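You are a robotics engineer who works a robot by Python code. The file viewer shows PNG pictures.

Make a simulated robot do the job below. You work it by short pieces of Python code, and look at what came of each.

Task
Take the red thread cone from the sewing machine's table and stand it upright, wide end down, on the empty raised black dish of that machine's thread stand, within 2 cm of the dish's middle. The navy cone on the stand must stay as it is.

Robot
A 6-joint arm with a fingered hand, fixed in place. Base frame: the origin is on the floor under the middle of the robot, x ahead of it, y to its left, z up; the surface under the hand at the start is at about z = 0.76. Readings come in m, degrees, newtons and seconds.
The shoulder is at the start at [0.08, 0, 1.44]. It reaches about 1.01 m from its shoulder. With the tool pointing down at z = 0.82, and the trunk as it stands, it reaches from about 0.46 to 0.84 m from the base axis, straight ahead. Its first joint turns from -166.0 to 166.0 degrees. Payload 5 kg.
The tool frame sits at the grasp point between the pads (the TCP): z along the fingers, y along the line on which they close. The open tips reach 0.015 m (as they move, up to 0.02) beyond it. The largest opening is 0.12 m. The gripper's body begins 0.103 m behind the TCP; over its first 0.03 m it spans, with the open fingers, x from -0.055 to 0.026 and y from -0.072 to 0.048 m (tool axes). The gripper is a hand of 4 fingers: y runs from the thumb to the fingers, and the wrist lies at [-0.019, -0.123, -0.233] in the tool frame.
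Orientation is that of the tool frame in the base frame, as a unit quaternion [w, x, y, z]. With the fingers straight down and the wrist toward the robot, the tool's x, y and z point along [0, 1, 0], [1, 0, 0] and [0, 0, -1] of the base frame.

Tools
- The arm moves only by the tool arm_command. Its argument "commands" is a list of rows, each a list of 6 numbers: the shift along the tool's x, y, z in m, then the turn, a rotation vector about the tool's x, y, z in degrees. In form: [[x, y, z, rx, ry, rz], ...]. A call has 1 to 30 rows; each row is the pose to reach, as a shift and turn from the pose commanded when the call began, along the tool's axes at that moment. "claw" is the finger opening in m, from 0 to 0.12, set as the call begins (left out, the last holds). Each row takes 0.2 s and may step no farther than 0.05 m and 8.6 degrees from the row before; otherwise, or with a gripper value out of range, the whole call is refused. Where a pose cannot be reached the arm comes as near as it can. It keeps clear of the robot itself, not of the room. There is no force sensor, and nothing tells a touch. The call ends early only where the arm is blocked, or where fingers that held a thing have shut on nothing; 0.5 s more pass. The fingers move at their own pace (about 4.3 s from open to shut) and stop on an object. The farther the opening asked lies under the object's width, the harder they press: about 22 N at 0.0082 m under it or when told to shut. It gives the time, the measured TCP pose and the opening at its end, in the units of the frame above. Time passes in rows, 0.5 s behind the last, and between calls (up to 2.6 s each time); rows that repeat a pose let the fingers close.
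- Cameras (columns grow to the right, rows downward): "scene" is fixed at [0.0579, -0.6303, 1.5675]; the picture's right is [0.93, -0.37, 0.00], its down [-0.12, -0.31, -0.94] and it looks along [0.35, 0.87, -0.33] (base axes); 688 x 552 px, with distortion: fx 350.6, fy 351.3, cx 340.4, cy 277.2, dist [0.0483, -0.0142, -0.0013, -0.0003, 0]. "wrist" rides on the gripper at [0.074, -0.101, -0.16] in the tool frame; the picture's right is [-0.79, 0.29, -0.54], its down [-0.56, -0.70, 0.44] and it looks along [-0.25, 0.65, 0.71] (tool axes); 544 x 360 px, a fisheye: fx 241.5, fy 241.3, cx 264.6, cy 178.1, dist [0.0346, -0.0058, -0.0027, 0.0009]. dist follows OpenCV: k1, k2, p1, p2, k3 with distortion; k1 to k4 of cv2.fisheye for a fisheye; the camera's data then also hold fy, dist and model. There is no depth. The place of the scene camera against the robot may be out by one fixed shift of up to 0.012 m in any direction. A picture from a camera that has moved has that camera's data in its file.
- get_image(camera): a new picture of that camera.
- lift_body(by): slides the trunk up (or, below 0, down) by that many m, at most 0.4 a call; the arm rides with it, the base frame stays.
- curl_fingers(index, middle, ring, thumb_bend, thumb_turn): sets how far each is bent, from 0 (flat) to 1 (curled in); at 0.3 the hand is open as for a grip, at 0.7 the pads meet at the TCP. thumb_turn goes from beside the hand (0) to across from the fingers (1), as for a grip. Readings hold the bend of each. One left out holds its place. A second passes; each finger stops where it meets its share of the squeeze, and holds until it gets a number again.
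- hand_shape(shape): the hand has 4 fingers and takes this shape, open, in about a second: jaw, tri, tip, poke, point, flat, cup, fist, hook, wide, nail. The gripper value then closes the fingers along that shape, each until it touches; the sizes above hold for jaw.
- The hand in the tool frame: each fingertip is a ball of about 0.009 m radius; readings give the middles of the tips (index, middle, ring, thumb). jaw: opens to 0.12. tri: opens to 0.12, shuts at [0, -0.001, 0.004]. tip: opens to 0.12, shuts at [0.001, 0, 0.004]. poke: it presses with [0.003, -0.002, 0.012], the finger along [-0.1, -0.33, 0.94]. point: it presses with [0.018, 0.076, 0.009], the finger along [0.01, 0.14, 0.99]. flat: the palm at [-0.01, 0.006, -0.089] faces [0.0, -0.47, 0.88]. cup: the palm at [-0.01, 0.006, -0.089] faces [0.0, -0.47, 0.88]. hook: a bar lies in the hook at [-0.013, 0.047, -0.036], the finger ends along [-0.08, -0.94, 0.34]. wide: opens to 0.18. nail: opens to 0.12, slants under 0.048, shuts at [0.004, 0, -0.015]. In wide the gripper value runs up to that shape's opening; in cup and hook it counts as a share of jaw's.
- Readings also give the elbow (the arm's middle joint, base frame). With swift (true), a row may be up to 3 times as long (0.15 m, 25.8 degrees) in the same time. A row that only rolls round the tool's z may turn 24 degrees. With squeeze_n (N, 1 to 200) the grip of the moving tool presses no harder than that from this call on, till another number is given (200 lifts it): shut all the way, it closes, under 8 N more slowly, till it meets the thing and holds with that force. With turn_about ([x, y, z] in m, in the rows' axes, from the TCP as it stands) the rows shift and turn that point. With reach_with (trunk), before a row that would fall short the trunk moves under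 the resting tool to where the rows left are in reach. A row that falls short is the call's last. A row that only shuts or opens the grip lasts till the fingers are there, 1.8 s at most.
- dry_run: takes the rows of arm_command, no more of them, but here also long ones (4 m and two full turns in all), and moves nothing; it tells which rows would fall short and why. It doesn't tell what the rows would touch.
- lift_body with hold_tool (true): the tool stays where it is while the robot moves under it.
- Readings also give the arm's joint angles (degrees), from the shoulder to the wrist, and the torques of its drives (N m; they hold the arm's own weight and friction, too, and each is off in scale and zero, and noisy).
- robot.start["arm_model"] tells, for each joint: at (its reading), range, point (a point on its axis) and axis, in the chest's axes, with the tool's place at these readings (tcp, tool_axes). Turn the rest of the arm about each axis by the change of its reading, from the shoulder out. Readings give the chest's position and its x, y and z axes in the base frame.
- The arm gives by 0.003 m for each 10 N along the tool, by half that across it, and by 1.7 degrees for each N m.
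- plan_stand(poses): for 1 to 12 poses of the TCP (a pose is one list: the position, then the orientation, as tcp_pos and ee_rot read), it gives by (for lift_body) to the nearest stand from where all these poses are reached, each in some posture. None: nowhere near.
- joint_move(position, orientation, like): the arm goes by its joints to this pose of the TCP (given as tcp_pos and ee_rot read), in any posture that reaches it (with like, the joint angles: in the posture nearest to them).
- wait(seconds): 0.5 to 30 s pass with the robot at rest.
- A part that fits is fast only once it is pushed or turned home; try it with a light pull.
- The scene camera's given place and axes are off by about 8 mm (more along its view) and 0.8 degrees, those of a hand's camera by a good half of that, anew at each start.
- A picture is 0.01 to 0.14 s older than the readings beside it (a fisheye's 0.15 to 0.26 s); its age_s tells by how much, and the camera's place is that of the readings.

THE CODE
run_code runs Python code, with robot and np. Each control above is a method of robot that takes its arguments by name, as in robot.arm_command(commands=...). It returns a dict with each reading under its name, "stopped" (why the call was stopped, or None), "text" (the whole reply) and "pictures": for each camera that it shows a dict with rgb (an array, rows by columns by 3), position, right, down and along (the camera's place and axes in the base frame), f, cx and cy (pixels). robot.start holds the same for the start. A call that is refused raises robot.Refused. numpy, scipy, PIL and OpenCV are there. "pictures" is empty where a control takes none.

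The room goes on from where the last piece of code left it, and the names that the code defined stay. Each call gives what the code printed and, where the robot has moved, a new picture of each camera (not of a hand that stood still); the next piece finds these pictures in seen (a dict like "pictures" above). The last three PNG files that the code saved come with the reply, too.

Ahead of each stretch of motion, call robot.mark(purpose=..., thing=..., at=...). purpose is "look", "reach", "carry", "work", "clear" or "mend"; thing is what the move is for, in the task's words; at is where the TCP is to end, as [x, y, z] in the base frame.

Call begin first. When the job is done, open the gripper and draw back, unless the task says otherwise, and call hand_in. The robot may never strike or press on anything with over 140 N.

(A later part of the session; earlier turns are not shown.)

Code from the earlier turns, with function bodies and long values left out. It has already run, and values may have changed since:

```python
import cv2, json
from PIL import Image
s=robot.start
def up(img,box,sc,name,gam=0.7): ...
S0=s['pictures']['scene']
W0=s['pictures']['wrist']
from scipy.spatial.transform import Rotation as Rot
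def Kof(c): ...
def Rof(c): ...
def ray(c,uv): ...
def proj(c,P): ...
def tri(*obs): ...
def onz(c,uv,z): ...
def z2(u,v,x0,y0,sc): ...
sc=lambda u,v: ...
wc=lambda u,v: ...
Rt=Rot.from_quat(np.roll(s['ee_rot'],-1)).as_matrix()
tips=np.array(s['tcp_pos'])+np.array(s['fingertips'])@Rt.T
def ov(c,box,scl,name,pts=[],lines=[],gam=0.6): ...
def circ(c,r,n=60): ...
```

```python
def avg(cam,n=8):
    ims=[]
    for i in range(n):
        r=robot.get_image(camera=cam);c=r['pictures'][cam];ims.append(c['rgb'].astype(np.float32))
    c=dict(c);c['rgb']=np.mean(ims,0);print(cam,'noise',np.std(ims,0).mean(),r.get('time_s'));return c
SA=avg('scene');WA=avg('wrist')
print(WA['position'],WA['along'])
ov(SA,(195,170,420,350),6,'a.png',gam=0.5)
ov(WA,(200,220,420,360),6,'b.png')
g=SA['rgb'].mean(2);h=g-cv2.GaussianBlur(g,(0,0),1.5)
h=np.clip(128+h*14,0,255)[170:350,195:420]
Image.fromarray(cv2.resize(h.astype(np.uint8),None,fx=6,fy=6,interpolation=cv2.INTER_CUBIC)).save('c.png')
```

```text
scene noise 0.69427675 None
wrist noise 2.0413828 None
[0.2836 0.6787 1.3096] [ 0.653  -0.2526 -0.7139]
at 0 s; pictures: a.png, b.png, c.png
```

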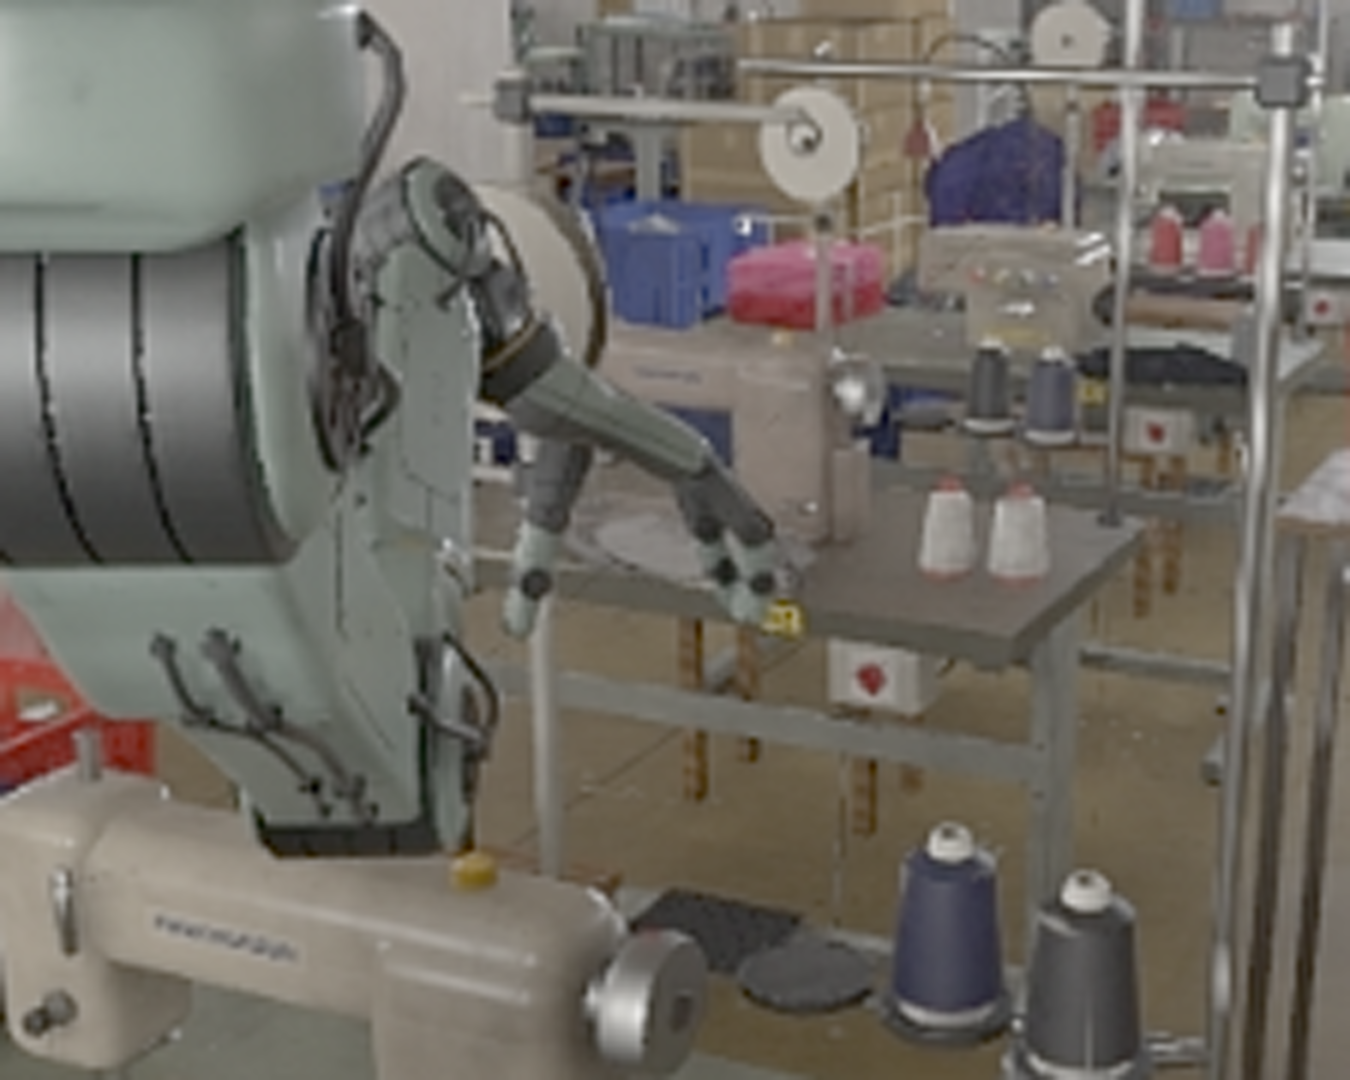

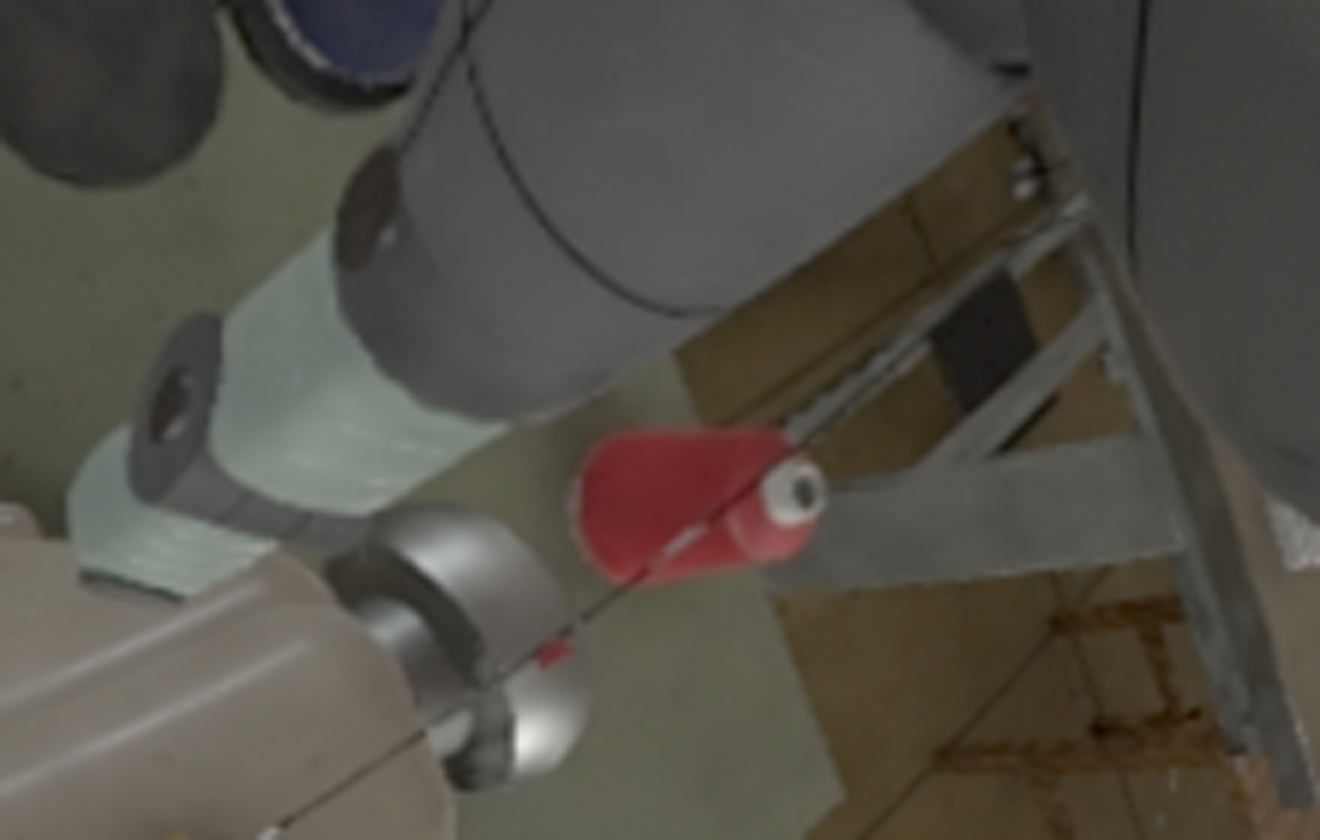

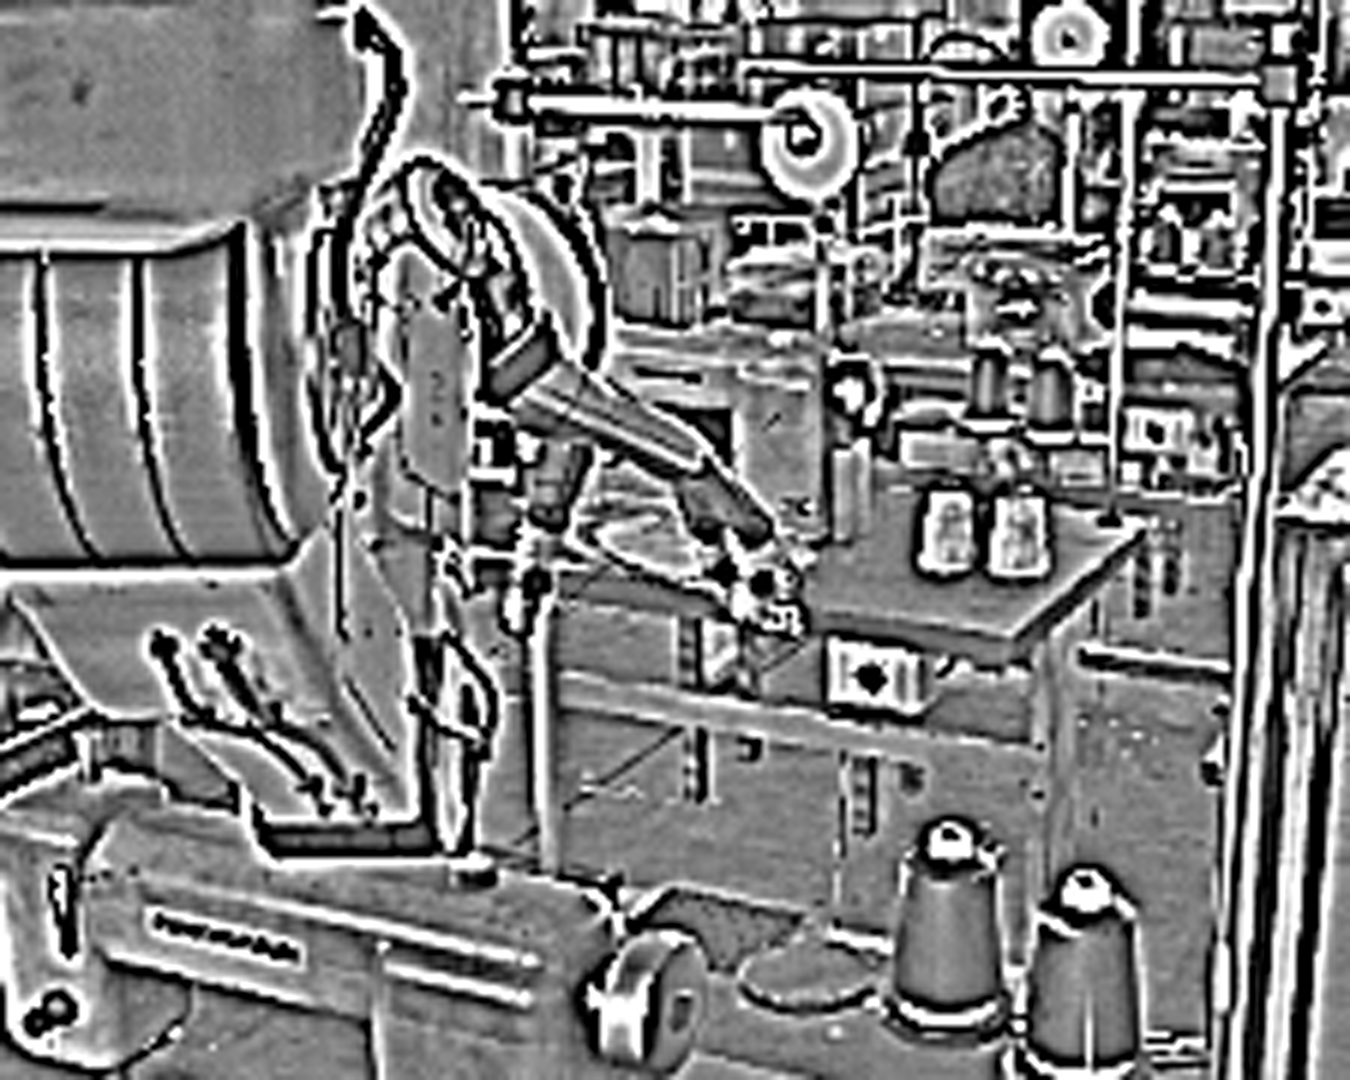

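```python
tp=[z2(280,826,200,220,6),z2(420,738,200,220,6),z2(600,608,200,220,6),z2(750,488,200,220,6),z2(600,903,380,20,7),z2(800,590,380,20,7),z2(945,305,380,20,7)]
D=np.array([ray(W0,p)[1] for p in tp]);n=np.linalg.svd(D)[2][-1];print(n,D@n)
cap=tri((S0,z2(474,862,195,170,6)),(W0,z2(170,850,200,220,6)));print('cap',cap)
print('presser screw',onz(S0,z2(86,735,195,170,6),1.05),onz(S0,z2(90,778,195,170,6),1.025))
C=W0['position']
A0=np.array([0.705,0.39,1.465]);A1=np.array([0.472,0.615,1.465]);t=np.dot(C-A0,n)/np.dot(A1-A0,n);TA=A0+t*(A1-A0);print('top pt',TA)
print('clamp',tri((S0,z2(1190,222,260,160,8)),(W0,z2(905,228,380,20,7))))
ax=np.array([-0.715,0.70,0])
for d in np.arange(0.05,0.4,0.05):
    p=np.array([0.3458,0.4369,0])+ax*d;p[2]=C[2]-np.dot((p-C)[:2],n[:2])/n[2];print(d,p,proj(S0,p),proj(W0,p))
from scipy.ndimage import map_coordinates
lin=(WA['rgb'].mean(2)/255)**2.2
def dark(p,q):
    p=np.array(p);q=np.array(q);d=(q-p)/np.linalg.norm(q-p);nn=np.array([-d[1],d[0]]);o=np.arange(-4,4.01,.25)
    pr=np.mean([map_coordinates(lin,[(p+(q-p)*t)[1]+o*nn[1],(p+(q-p)*t)[0]+o*nn[0]],order=1) for t in np.linspace(0,1,40)],0)
    bg=np.r_[pr[:5],pr[-5:]].mean();return ((bg-pr)/bg).sum()*.25
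print(dark(z2(300,813,200,220,6),z2(400,751,200,220,6)),dark(z2(620,873,380,20,7),z2(700,750,380,20,7)),dark(z2(860,480,380,20,7),z2(920,360,380,20,7)))
```

```text
[-0.614  -0.6791  0.4022] [-0.0008  0.0009  0.0004 -0.0005 -0.0005  0.0009 -0.0004]
cap (array([0.2676, 0.5315, 1.0212]), [0.0033, 0.0033])
presser screw [0.0587 0.7582 1.05  ] [0.0577 0.7447 1.025 ]
top pt [0.7092 0.386  1.465 ]
clamp (array([0.7169, 0.4057, 1.4616]), [0.0037, 0.0037])
0.05 [0.31   0.4719 1.0008] [[290.363  323.1801]] [[266.6625 344.2863]]
0.1 [0.2743 0.5069 1.0053] [[278.0935 319.6147]] [[239.3852 361.7562]]
0.15000000000000002 [0.2385 0.5419 1.0098] [[266.1231 316.142 ]] [[207.5052 380.0033]]
0.2 [0.2028 0.5769 1.0144] [[254.4372 312.7574]] [[171.3287 397.9585]]
0.25 [0.1671 0.6119 1.0189] [[243.0225 309.4564]] [[131.9463 414.2186]]
0.3 [0.1313 0.6469 1.0234] [[231.8668 306.2348]] [[ 91.1526 427.4243]]
0.35000000000000003 [0.0955 0.6819 1.0279] [[220.959 303.089]] [[ 50.9691 436.7448]]
0.8377219 0.7700202 0.7358148
at 0 s; pictures: none, as the robot has not moved
```

```python
from scipy.optimize import least_squares
from scipy.interpolate import CubicSpline, PchipInterpolator
M=s['arm_model'];at=np.array(M['at']);PT=np.array(M['point']);AX=np.array(M['axis']);RG=np.array(M['range'])
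TA0=np.array(M['tool_axes']).T
def fk(q,ch):
    R=np.eye(3);t=np.array(ch,float);pts=[]
    for i in range(7):
        pts.append(R@PT[i]+t)
        if i==2: continue
        Ri=Rot.from_rotvec(AX[i]/np.linalg.norm(AX[i])*np.radians(q[i]-at[i])).as_matrix()
        t=t+R@(PT[i]-Ri@PT[i]);R=R@Ri
    return R@np.array(M['tcp'])+t,R@TA0,np.array(pts)
idx=[0,1,3,4,5,6]
def ik(p,R,q0,ch):
    def f(x):
        q=np.zeros(7);q[idx]=x;a,b,_=fk(q,ch);return np.r_[(a-p)*5,Rot.from_matrix(b@R.T).as_rotvec()]
    r=least_squares(f,np.array(q0)[idx]);q=np.zeros(7);q[idx]=r.x;return q,r.cost
Rd=np.array([[0,1,0],[1,0,0],[0,0,-1.]]).T
def ori(yaw,tilt=0,roll=0):
    return Rot.from_euler('ZYX',[yaw,-tilt,roll],degrees=True).as_matrix()@Rd
def quat(R): return np.roll(Rot.from_matrix(R).as_quat(),1).tolist()
def rows(P,Rs,p0,R0): return [np.r_[R0.T@(p-p0),Rot.from_matrix(R0.T@R).as_rotvec(degrees=True)].round(5).tolist() for p,R in zip(P,Rs)]
HS=np.array([[.008,.069,.004,.012],[-.036,.07,0,.012],[0,-.07,0,.012],[.008,.072,-.03,.015],[-.04,.072,-.03,.015],[.008,.045,-.075,.018],[-.042,.045,-.075,.018],[0,-.066,-.035,.015],[0,-.05,-.08,.022],[-.035,0,-.11,.025],[0,0,-.11,.025],[-.019,-.06,-.15,.04],[-.019,-.09,-.19,.04],[-.019,-.123,-.233,.05],[.074,-.101,-.16,.02]])
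def sd(P,a,b):
    t=np.clip((P-a)@(b-a)/np.dot(b-a,b-a),0,1);return np.linalg.norm(P-a-t[:,None]*(b-a),axis=1)
TT=np.array([0.70,0.395,1.462])
ends=[np.array([0.274,0.507,1.005]),np.array([0.203,0.577,1.014]),np.array([0.131,0.647,1.023])]
def check(P,Rs,q0,ch):
    q=q0
    for p,R in zip(P,Rs):
        q,c=ik(p,R,q,ch);pts=fk(q,ch)[2];H=p+HS[:,:3]@R.T
        print(p.round(3),q[idx].round(0),'X' if c>1e-6 or (q<RG[:,0]-1e-6).any() or (q>RG[:,1]+1e-6).any() else '','elb',pts[3].round(2),'thr',[round(float((sd(H,e,TT)-HS[:,3]).min()),3) for e in ends])
def path(W,n,ease=True):
    W=np.array(W,float);d=np.r_[0,np.cumsum(np.sqrt((np.diff(W[:,:3],axis=0)**2).sum(1)+((np.diff(W[:,3:],axis=0)*.004)**2).sum(1)))];cs=CubicSpline(d/d[-1],W,bc_type='natural')
    v=np.minimum(1,np.minimum(np.arange(1,n+1),np.arange(n,0,-1))/3.) if ease else np.ones(n)
    X=cs(np.cumsum(v)/v.sum());return X[:,:3],[ori(*x[3:]) for x in X]
print('hook bar end',onz(S0,(329,188.5),1.43),onz(S0,(280,186),1.43))
p0=np.array(s['tcp_pos']);R0=ori(0);ch=s['chest position']
Wp=[[*p0,0,0,0],[0.345,0.585,1.215,18,14,0],[0.315,0.51,1.24,38,19,0],[0.355,0.40,1.18,46,14,0],[0.435,0.27,1.05,48,8,0],[0.47,0.222,0.96,48,6,0]]
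P,Rs=path(Wp,20)
check(P,Rs,np.array(s['joint angles']),ch)
print(robot.dry_run(commands=rows(P,Rs,p0,R0))['text'])
def cone(c,z0): return [circ([c[0],c[1],z0+h],r) for h,r in [(0,.033),(.01,.039),(.096,.028),(.106,.014),(.12,.013)]]
ov(SA,(300,295,400,435),8,'a.png',lines=cone([0.477,0.217],0.746)+[circ([0.4938,0.58,0.876],.046)])
ov(WA,(180,170,360,340),6,'b.png',lines=cone([0.477,0.217],0.746)+[circ([0.4938,0.58,0.876],.046)])
```

```text
hook bar end [0.5631 0.7516 1.43  ] [0.4021 0.9307 1.43  ]
[0.379 0.603 1.157] [ -74.   47.   85.  -40. -112.   50.]  elb [0.17 0.31 1.19] thr [0.087, 0.051, 0.018]
[0.371 0.601 1.172] [ -75.   46.   89.  -42. -111.   46.]  elb [0.16 0.31 1.18] thr [0.093, 0.059, 0.014]
[0.36  0.597 1.193] [ -77.   44.   95.  -45. -109.   40.]  elb [0.15 0.3  1.17] thr [0.101, 0.063, 0.019]
[0.347 0.587 1.212] [ -78.   41.  103.  -45. -107.   33.]  elb [0.14 0.29 1.16] thr [0.108, 0.065, 0.033]
[0.334 0.57  1.228] [ -79.   38.  112.  -43. -106.   26.]  elb [0.13 0.28 1.14] thr [0.111, 0.065, 0.029]
[0.322 0.546 1.238] [ -78.   35.  120.  -39. -107.   19.]  elb [0.13 0.26 1.13] thr [0.11, 0.063, 0.023]
[0.315 0.518 1.241] [ -76.   32.  128.  -34. -108.   13.]  elb [0.14 0.24 1.11] thr [0.102, 0.057, 0.021]
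[0.317 0.487 1.234] [ -73.   28.  135.  -28. -110.    9.]  elb [0.15 0.22 1.1 ] thr [0.084, 0.043, 0.021]
[0.327 0.456 1.219] [ -68.   25.  139.  -21. -111.    7.]  elb [0.16 0.19 1.09] thr [0.058, 0.029, 0.022]
[0.341 0.426 1.199] [ -62.   21.  142.  -15. -111.    5.]  elb [0.17 0.16 1.08] thr [0.033, 0.025, 0.042]
[0.357 0.396 1.177] [ -56.   18.  143.   -8. -111.    4.]  elb [0.17 0.13 1.06] thr [0.026, 0.041, 0.065]
[0.374 0.367 1.154] [ -50.   14.  144.   -3. -109.    1.]  elb [0.17 0.11 1.06] thr [0.034, 0.064, 0.096]
[0.389 0.341 1.131] [ -44.   11.  143.    2. -106.   -1.]  elb [0.16 0.08 1.05] thr [0.056, 0.094, 0.129]
[0.405 0.316 1.107] [ -39.    7.  142.    7. -103.   -5.]  elb [0.15 0.06 1.04] thr [0.084, 0.127, 0.164]
[0.419 0.294 1.082] [ -33.    4.  140.   10. -100.   -8.]  elb [0.14 0.04 1.04] thr [0.116, 0.161, 0.193]
[0.433 0.273 1.055] [-29.   2. 138.  14. -96. -12.]  elb [0.12 0.02 1.04] thr [0.149, 0.19, 0.224]
[0.446 0.255 1.025] [-25.  -1. 134.  16. -92. -17.]  elb [0.11 0.01 1.03] thr [0.177, 0.221, 0.256]
[0.458 0.238 0.993] [-21.  -2. 130.  18. -87. -21.]  elb [0.1  0.01 1.03] thr [0.207, 0.253, 0.29]
[0.466 0.227 0.971] [-19.  -3. 127.  19. -85. -24.]  elb [0.09 0.01 1.03] thr [0.227, 0.275, 0.312]
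[0.47  0.222 0.96 ] [-18.  -3. 125.  20. -83. -25.]  elb [0.09 0.   1.03] thr [0.238, 0.286, 0.324]
every row is in reach
fingertips at the last pose, as now bent (base frame): [[0.51, 0.278, 0.963], [0.527, 0.264, 0.962], [0.543, 0.249, 0.967], [0.424, 0.172, 0.951]]
at 0 s; pictures: scene, wrist, a.png, b.png
```

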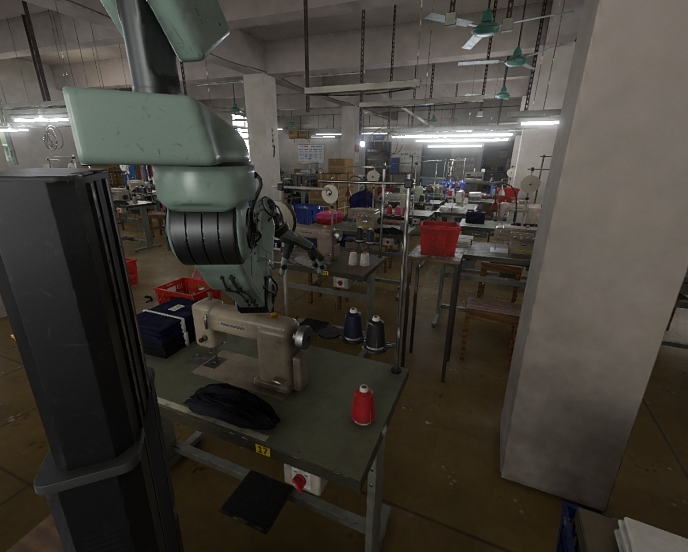

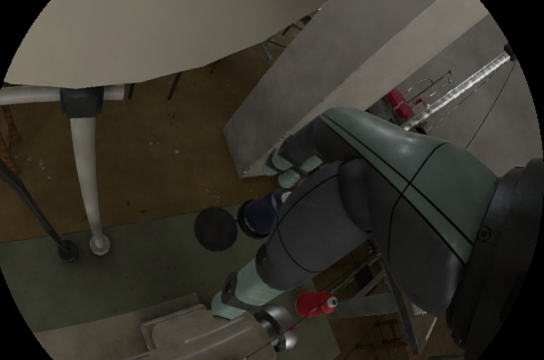

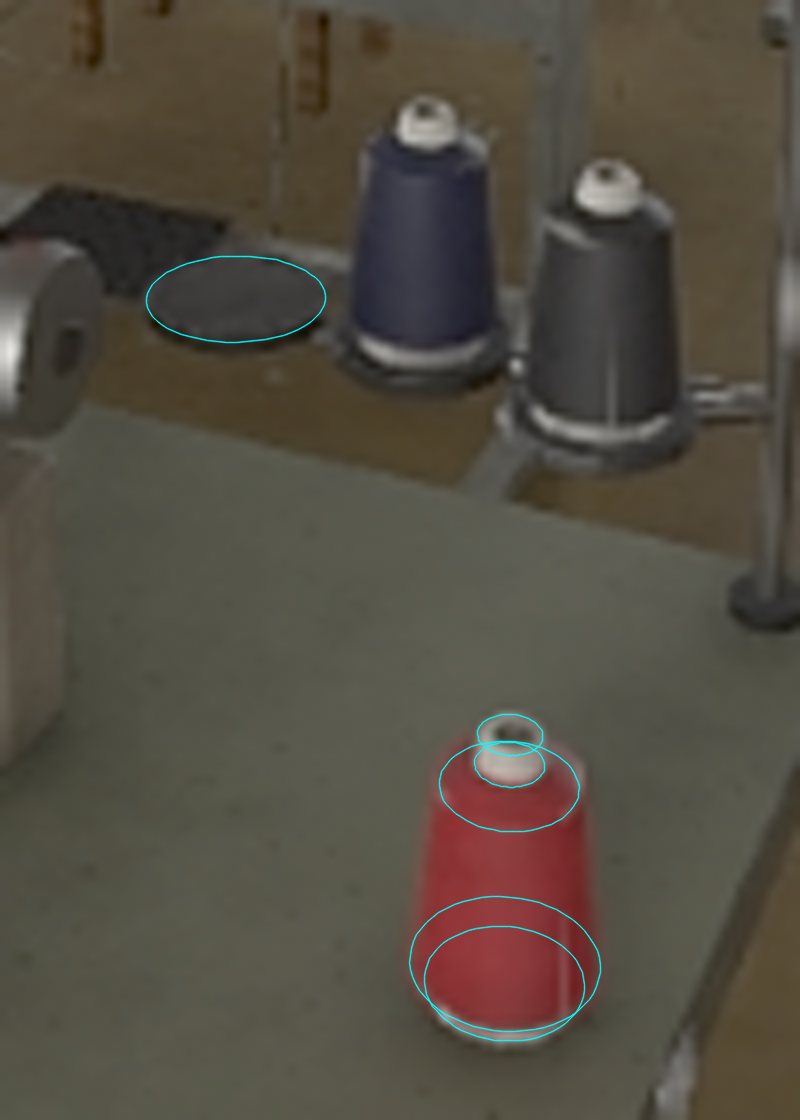

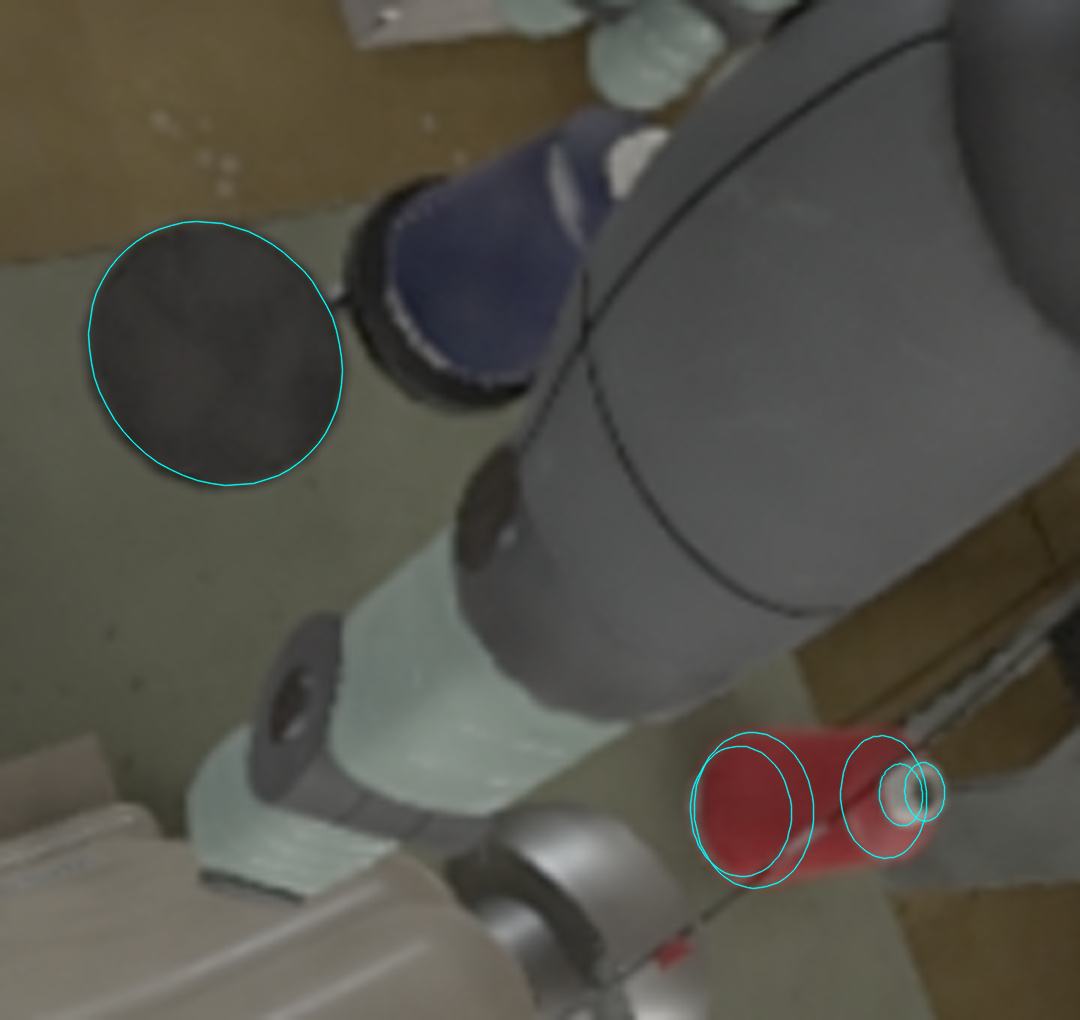

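```python
cp=Rt.T@(W0['position']-p0);cR=Rt.T@Rof(W0)
def wcam(p,R):
    c=dict(W0);c['position']=p+R@cp;A=R@cR;c['right'],c['down'],c['along']=A.T;return c
for i,(p,R) in enumerate(zip(P,Rs)):
    c=wcam(p,R);print(i,c['position'].round(2),proj(c,[[.494,.58,.876],[.477,.217,.866],[.477,.217,.75],ends[1],(ends[1]+TT)/2]).round(0).tolist())
```

```text
0 [0.27 0.68 1.31] [[214.0, 232.0], [330.0, 308.0], [301.0, 311.0], [166.0, 396.0], [418.0, 203.0]]
1 [0.25 0.67 1.32] [[211.0, 241.0], [324.0, 321.0], [295.0, 325.0], [155.0, 393.0], [404.0, 209.0]]
2 [0.22 0.65 1.33] [[206.0, 254.0], [315.0, 341.0], [286.0, 345.0], [138.0, 386.0], [385.0, 219.0]]
3 [0.2  0.62 1.35] [[202.0, 264.0], [307.0, 360.0], [278.0, 364.0], [120.0, 375.0], [370.0, 227.0]]
4 [0.17 0.58 1.35] [[199.0, 271.0], [298.0, 376.0], [269.0, 380.0], [103.0, 355.0], [355.0, 231.0]]
5 [0.16 0.54 1.36] [[198.0, 273.0], [288.0, 389.0], [260.0, 391.0], [90.0, 328.0], [344.0, 230.0]]
6 [0.15 0.49 1.36] [[198.0, 270.0], [280.0, 395.0], [251.0, 397.0], [82.0, 299.0], [335.0, 223.0]]
7 [0.16 0.45 1.35] [[197.0, 261.0], [271.0, 395.0], [243.0, 396.0], [76.0, 269.0], [329.0, 208.0]]
8 [0.17 0.41 1.34] [[196.0, 247.0], [264.0, 389.0], [236.0, 390.0], [69.0, 238.0], [325.0, 185.0]]
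9 [0.19 0.38 1.33] [[194.0, 230.0], [258.0, 379.0], [230.0, 380.0], [62.0, 206.0], [321.0, 156.0]]
10 [0.21 0.35 1.31] [[192.0, 211.0], [251.0, 368.0], [224.0, 369.0], [55.0, 174.0], [318.0, 122.0]]
11 [0.23 0.32 1.29] [[189.0, 192.0], [246.0, 357.0], [218.0, 358.0], [48.0, 143.0], [313.0, 88.0]]
12 [0.25 0.3  1.27] [[187.0, 174.0], [240.0, 345.0], [212.0, 347.0], [43.0, 114.0], [310.0, 53.0]]
13 [0.26 0.27 1.25] [[184.0, 156.0], [235.0, 333.0], [207.0, 336.0], [39.0, 86.0], [306.0, 19.0]]
14 [0.28 0.25 1.23] [[182.0, 138.0], [230.0, 321.0], [203.0, 326.0], [36.0, 60.0], [304.0, -14.0]]
15 [0.3  0.23 1.2 ] [[181.0, 120.0], [227.0, 308.0], [199.0, 315.0], [33.0, 33.0], [304.0, -46.0]]
16 [0.31 0.22 1.17] [[180.0, 101.0], [225.0, 295.0], [196.0, 304.0], [32.0, 6.0], [306.0, -77.0]]
17 [0.32 0.2  1.14] [[180.0, 81.0], [224.0, 280.0], [193.0, 293.0], [31.0, -21.0], [310.0, -106.0]]
18 [0.33 0.19 1.12] [[180.0, 67.0], [224.0, 269.0], [192.0, 285.0], [32.0, -39.0], [313.0, -125.0]]
19 [0.34 0.19 1.11] [[181.0, 60.0], [224.0, 263.0], [191.0, 281.0], [32.0, -48.0], [314.0, -133.0]]
at 0 s; pictures: none, as the robot has not moved
```

```python
r=robot.mark(purpose="reach",thing="red thread cone",at=[0.389,0.341,1.131])
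r=robot.hand_shape(shape="tri");print(r['text'])
Wp=[[*p0,0,0,0],[0.345,0.585,1.217,18,14,0],[0.315,0.51,1.243,38,20,0],[0.353,0.40,1.185,46,15,0],[0.389,0.341,1.131,48,11,0]]
P,Rs=path(Wp,14)
cmdp,cmdR=p0,R0
def go(P,Rs,**k):
    global cmdp,cmdR,last
    last=robot.arm_command(commands=rows(P,Rs,cmdp,cmdR),**k);cmdp,cmdR=np.array(P[-1]),Rs[-1]
    print(last['text']);Rm=Rot.from_quat(np.roll(last['ee_rot'],-1)).as_matrix()
    print('err',np.array(last['tcp_pos'])-cmdp,Rot.from_matrix(Rm@cmdR.T).as_rotvec(degrees=True));return last
d=robot.dry_run(commands=rows(P,Rs,cmdp,cmdR))['text'];print(d)
if d.startswith('every row'): r1=go(P,Rs)
```

```text
time_s: 0.9
tcp_pos: [0.3825, 0.6032, 1.1492]
ee_rot: [0.0, 0.707, 0.707, 0.0]
width: 0.1185
shape: tri
bend: [0.31, 0.3, 0.94, 0.3, 0.97]
fingertips: [[0.0109, 0.0685, 0.0046], [-0.0115, 0.069, 0.0048], [-0.0333, -0.0079, -0.0632], [-0.0002, -0.0696, 0.0022]]
joint angles: [-72.9, 47.5, 0.0, 82.6, -38.4, -112.3, 52.2]
joint torques: [1.34, 26.55, -0.86, 7.65, -1.28, 0.87, -0.49]
elbow: [0.1761, 0.3098, 1.192]
trunk travel left (down, up): [-0.719, 0.121]
chest position: [-0.0007, 0.0003, 1.4407]
chest axes: [[1.0, 0.0, 0.0], [0.0, 1.0, -0.0002], [0.0, 0.0002, 1.0]]
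every row is in reach
fingertips at the last pose, as now bent (base frame): [[0.426, 0.399, 1.14], [0.443, 0.385, 1.139], [0.401, 0.305, 1.191], [0.344, 0.291, 1.116]]
time_s: 4.2
tcp_pos: [0.3895, 0.3403, 1.1304]
ee_rot: [0.035, 0.357, 0.929, 0.091]
width: 0.1185
shape: tri
bend: [0.31, 0.3, 0.95, 0.3, 0.97]
fingertips: [[0.0109, 0.0685, 0.0046], [-0.0115, 0.069, 0.0048], [-0.033, -0.0081, -0.0654], [-0.0002, -0.0696, 0.0022]]
joint angles: [-43.7, 10.4, 0.0, 143.6, 3.4, -105.8, -1.9]
joint torques: [0.72, 12.5, -0.58, 5.82, -0.32, 1.47, -0.58]
elbow: [0.1559, 0.0794, 1.0477]
joints allow a turn about the tool's z of: [40.0, -40.0]
trunk travel left (down, up): [-0.719, 0.121]
chest position: [-0.0009, -0.0001, 1.4407]
chest axes: [[1.0, 0.0, 0.0002], [0.0, 1.0, 0.0001], [-0.0002, -0.0001, 1.0]]
err [ 0.0005 -0.0007 -0.0006] [ 0.1392 -0.1298 -0.0423]
at 4 s; pictures: scene, wrist
```

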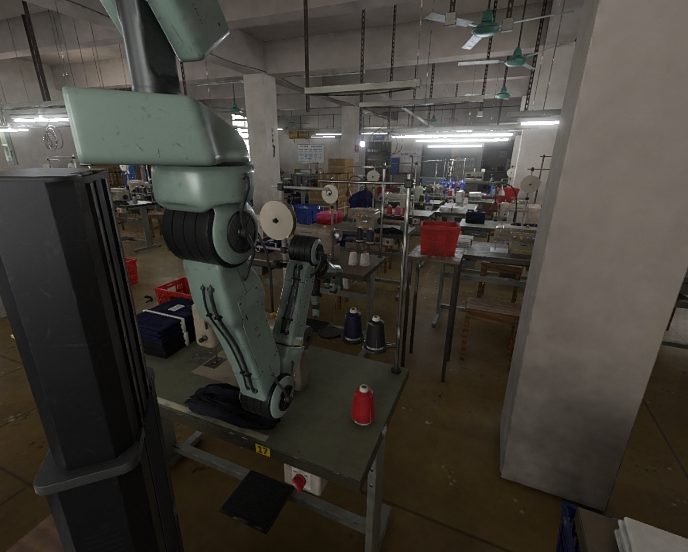

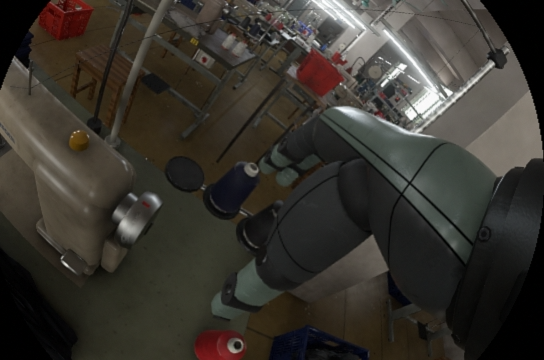

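```python
W1=avg('wrist',4);S1=seen['scene']
ov(W1,(130,130,290,260),7,'a.png',lines=[circ([0.4938,0.58,0.876],.046)],pts=[[0.3458,0.4369,1.0017]])
ov(W1,(170,280,290,360),8,'b.png',lines=cone([0.477,0.217],0.746))
ov(W1,(0,0,544,200),3,'c.png',gam=.5)
```

```text
wrist noise 2.858682 None
at 4 s; pictures: a.png, b.png, c.png
```

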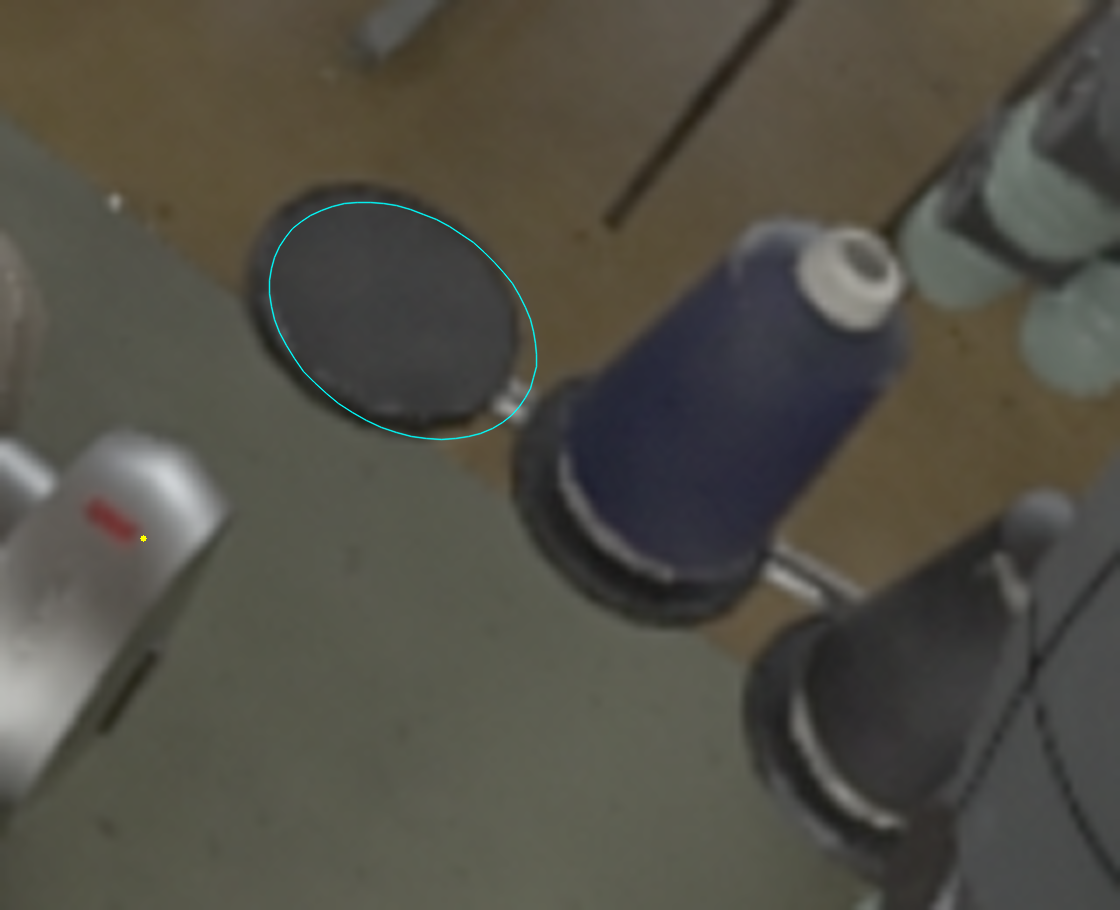

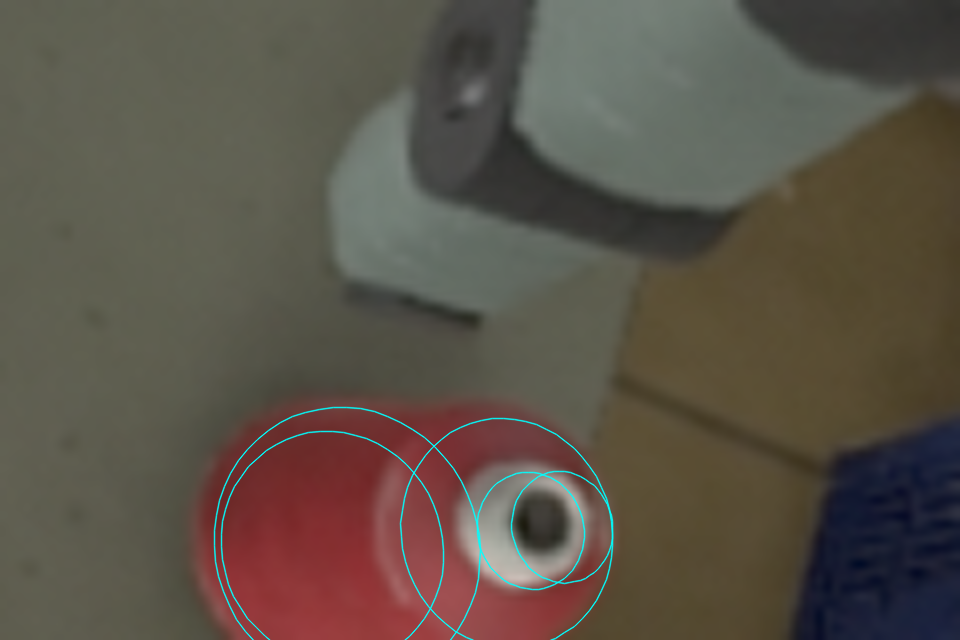

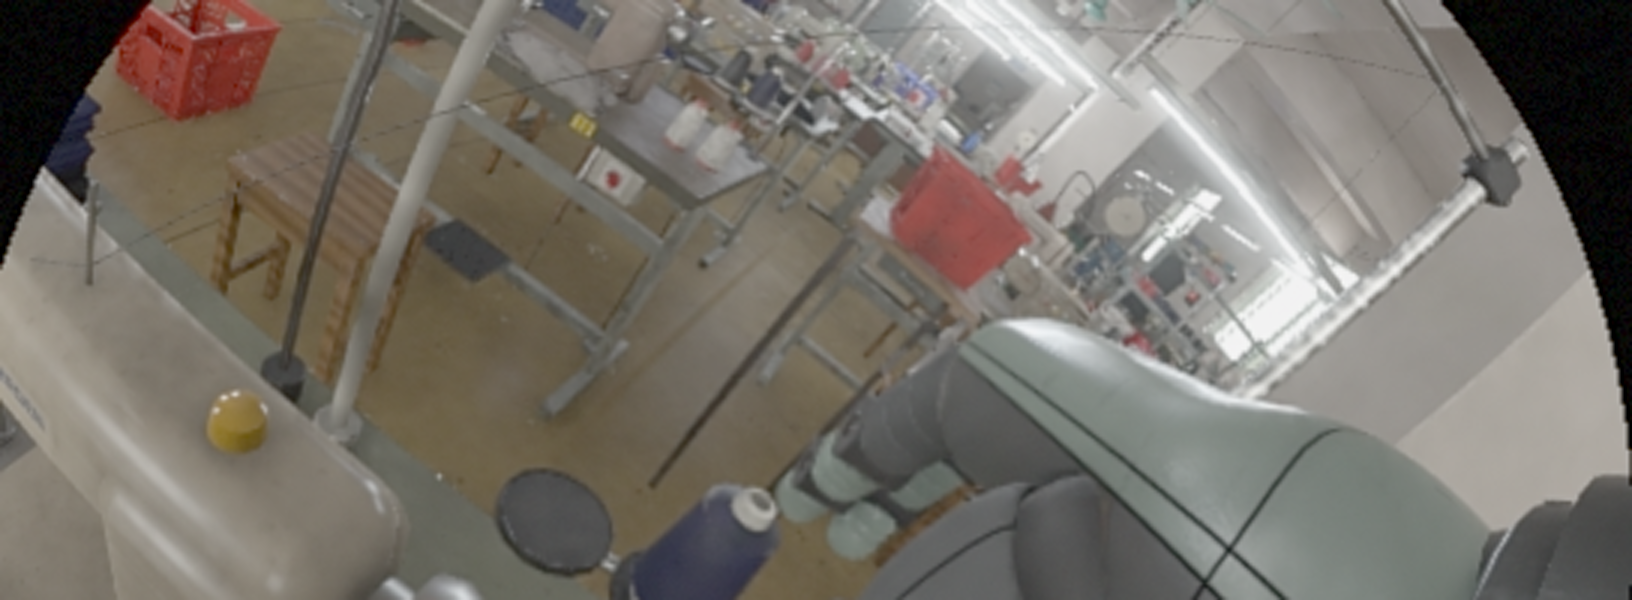

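```python
def Rq(r): 
    return Rot.from_quat(np.roll(r['ee_rot'],-1)).as_matrix()
a1=lambda u,v:z2(u,v,130,130,7);c1=lambda u,v:z2(u,v,0,0,3);s6=lambda u,v:z2(u,v,255,170,6)
cams={'S':S0,'W0':W0,'W1':W1}
obs={'red':{'S':sc(672,772),'W0':wc(924,793),'W1':z2(541,522,170,280,8)},
'dish':{'S':sc(398,336),'W0':proj(W0,[0.4938,0.58,0.876])[0],'W1':proj(W1,[0.4938,0.58,0.876])[0]+[-16/7,-18/7]},
'mark':{'S':sc(187,287),'W0':wc(673,953),'W1':a1(112,521)},
'navy':{'S':sc(586,150),'W1':a1(866,262)},
'cap':{'S':z2(474,868,195,170,6),'W1':c1(238,420)},
'clamp':{'S':z2(1190,190,260,160,8),'W1':c1(1492,175)},
'wpole':{'W0':(99.5,244.5),'W1':c1(337,427)},
'dpole':{'W0':(67.5,250.5),'W1':c1(283,374)},
'sw':{'S':s6(511,678),'W1':c1(613,180)},
'lab':{'S':s6(423,619),'W1':c1(582,125)},
'wc1':{'S':s6(592,483),'W1':c1(702,103)},
'wc2':{'S':s6(662,488),'W1':c1(735,127)},
'corner':{'S':z2(722,962,0,0,2),'W0':wc(962,1098)},
'pil':{'S':(500.5,476.5),'W0':wc(358,47)},
}
tips1=np.array(r1['tcp_pos'])+np.array(r1['fingertips'])@Rq(r1).T
known=[('S',tips[3],z2(196,698,265,215,12),.7),('S',tips[2],z2(660,678,265,215,12),1),
('W0',tips[0],z2(402,240,190,120,5),2.5),('W0',tips[1],z2(485,297,190,120,5),2.5),('W0',tips[3],z2(168,925,190,120,5),5)]
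def adj(c,x):
    c=dict(c);d=x[:6] if c['model']!='fisheye' else x[6:12];A=Rof(c)
    c['position']=np.array(c['position'])+A@d[:3];A=A@Rot.from_rotvec(d[3:]).as_matrix();c['right'],c['down'],c['along']=A.T;return c
def BA(known):
    names=list(obs);X0=np.concatenate([np.zeros(12)]+[tri(*[(cams[k],v) for k,v in obs[n].items()])[0] for n in names])
    def f(x):
        cc={k:adj(c,x) for k,c in cams.items()}
        r=[x[:3]/.008,x[3:6]/np.radians(.6),x[6:9]/.004,x[9:12]/np.radians(.4)]
        for i,n in enumerate(names):
            for k,v in obs[n].items(): r.append((proj(cc[k],x[12+3*i:15+3*i])[0]-v)/(.4 if n in('red','dish','navy','mark') else .8))
        for k,Pk,v,sg in known: r.append((proj(cc[k],Pk)[0]-v)/sg)
        return np.concatenate(r)
    r=least_squares(f,X0,x_scale=.01);sg=np.sqrt(np.diag(np.linalg.inv(r.jac.T@r.jac)))
    print('cost',r.cost,'scene',r.x[:3],np.degrees(r.x[3:6]),'wrist',r.x[6:9],np.degrees(r.x[9:12]))
    out={n:r.x[12+3*i:15+3*i] for i,n in enumerate(names)}
    for i,n in enumerate(names): print(n,out[n],sg[12+3*i:15+3*i])
    return r.x[:12],out
BA(known[:2]);X,O=BA(known)
print('pin',onz(adj(W1,X),c1(90,283),1.0))
ov(adj(S1,X),(280,225,360,330),10,'a.png',[tips1])
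ov(adj(W1,X),(190,120,360,340),5,'b.png',[tips1])
```

```text
cost 3.9279442043721757 scene [-0.0044  0.003   0.0043] [0.1578 0.0499 0.0194] wrist [0.0038 0.0031 0.0014] [-0.2082  0.0082 -0.039 ]
red [0.4725 0.216  0.8708] [0.002  0.0019 0.0035]
dish [0.489  0.5756 0.8822] [0.0013 0.0016 0.0032]
mark [0.343  0.434  1.0049] [0.0017 0.0019 0.0025]
navy [0.5611 0.5031 1.003 ] [0.0029 0.0027 0.0039]
cap [0.2594 0.5123 1.0276] [0.0022 0.0062 0.0059]
clamp [0.7112 0.4051 1.4713] [0.0052 0.003  0.0031]
wpole [0.3596 0.7608 0.7597] [0.0025 0.0033 0.0059]
dpole [0.3069 0.8078 0.7736] [0.0027 0.0037 0.0059]
sw [0.9644 1.6451 0.6638] [0.0404 0.0854 0.0369]
lab [0.9116 1.82   0.6935] [0.0558 0.1404 0.0521]
wc1 [1.1489 1.82   0.8527] [0.0444 0.0841 0.0251]
wc2 [1.2132 1.7413 0.8568] [0.0406 0.069  0.0218]
corner [0.3679 0.0095 0.7478] [0.0034 0.0035 0.0049]
pil [ 1.3631  0.3775 -0.0354] [0.0104 0.0062 0.0158]
cost 5.068329876780379 scene [-0.0028  0.0025  0.0056] [ 0.1989 -0.0067 -0.1173] wrist [0.0062 0.0034 0.0005] [-0.0924 -0.0344 -0.1289]
red [0.4737 0.2153 0.8733] [0.0018 0.0017 0.0028]
dish [0.4894 0.5745 0.8846] [0.0012 0.0014 0.0024]
mark [0.3438 0.4326 1.007 ] [0.0015 0.0015 0.0017]
navy [0.5613 0.5021 1.0054] [0.0028 0.0026 0.0032]
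cap [0.2601 0.5113 1.0289] [0.002  0.0061 0.0058]
clamp [0.7101 0.4043 1.4727] [0.005  0.0029 0.0028]
wpole [0.3597 0.759  0.7623] [0.0023 0.003  0.0054]
dpole [0.3069 0.8059 0.7762] [0.0025 0.0034 0.0055]
sw [0.9672 1.6542 0.6628] [0.0407 0.086  0.0372]
lab [0.9163 1.8365 0.6901] [0.0567 0.1428 0.0529]
wc1 [1.1501 1.8269 0.8538] [0.0446 0.0845 0.0251]
wc2 [1.214  1.7469 0.8583] [0.0407 0.0691 0.0217]
corner [0.3698 0.0091 0.7505] [0.0031 0.0034 0.0042]
pil [ 1.3644  0.3789 -0.0307] [0.0102 0.0061 0.015 ]
pin [0.1703 0.6257 1.    ]
at 4 s; pictures: a.png, b.png
```

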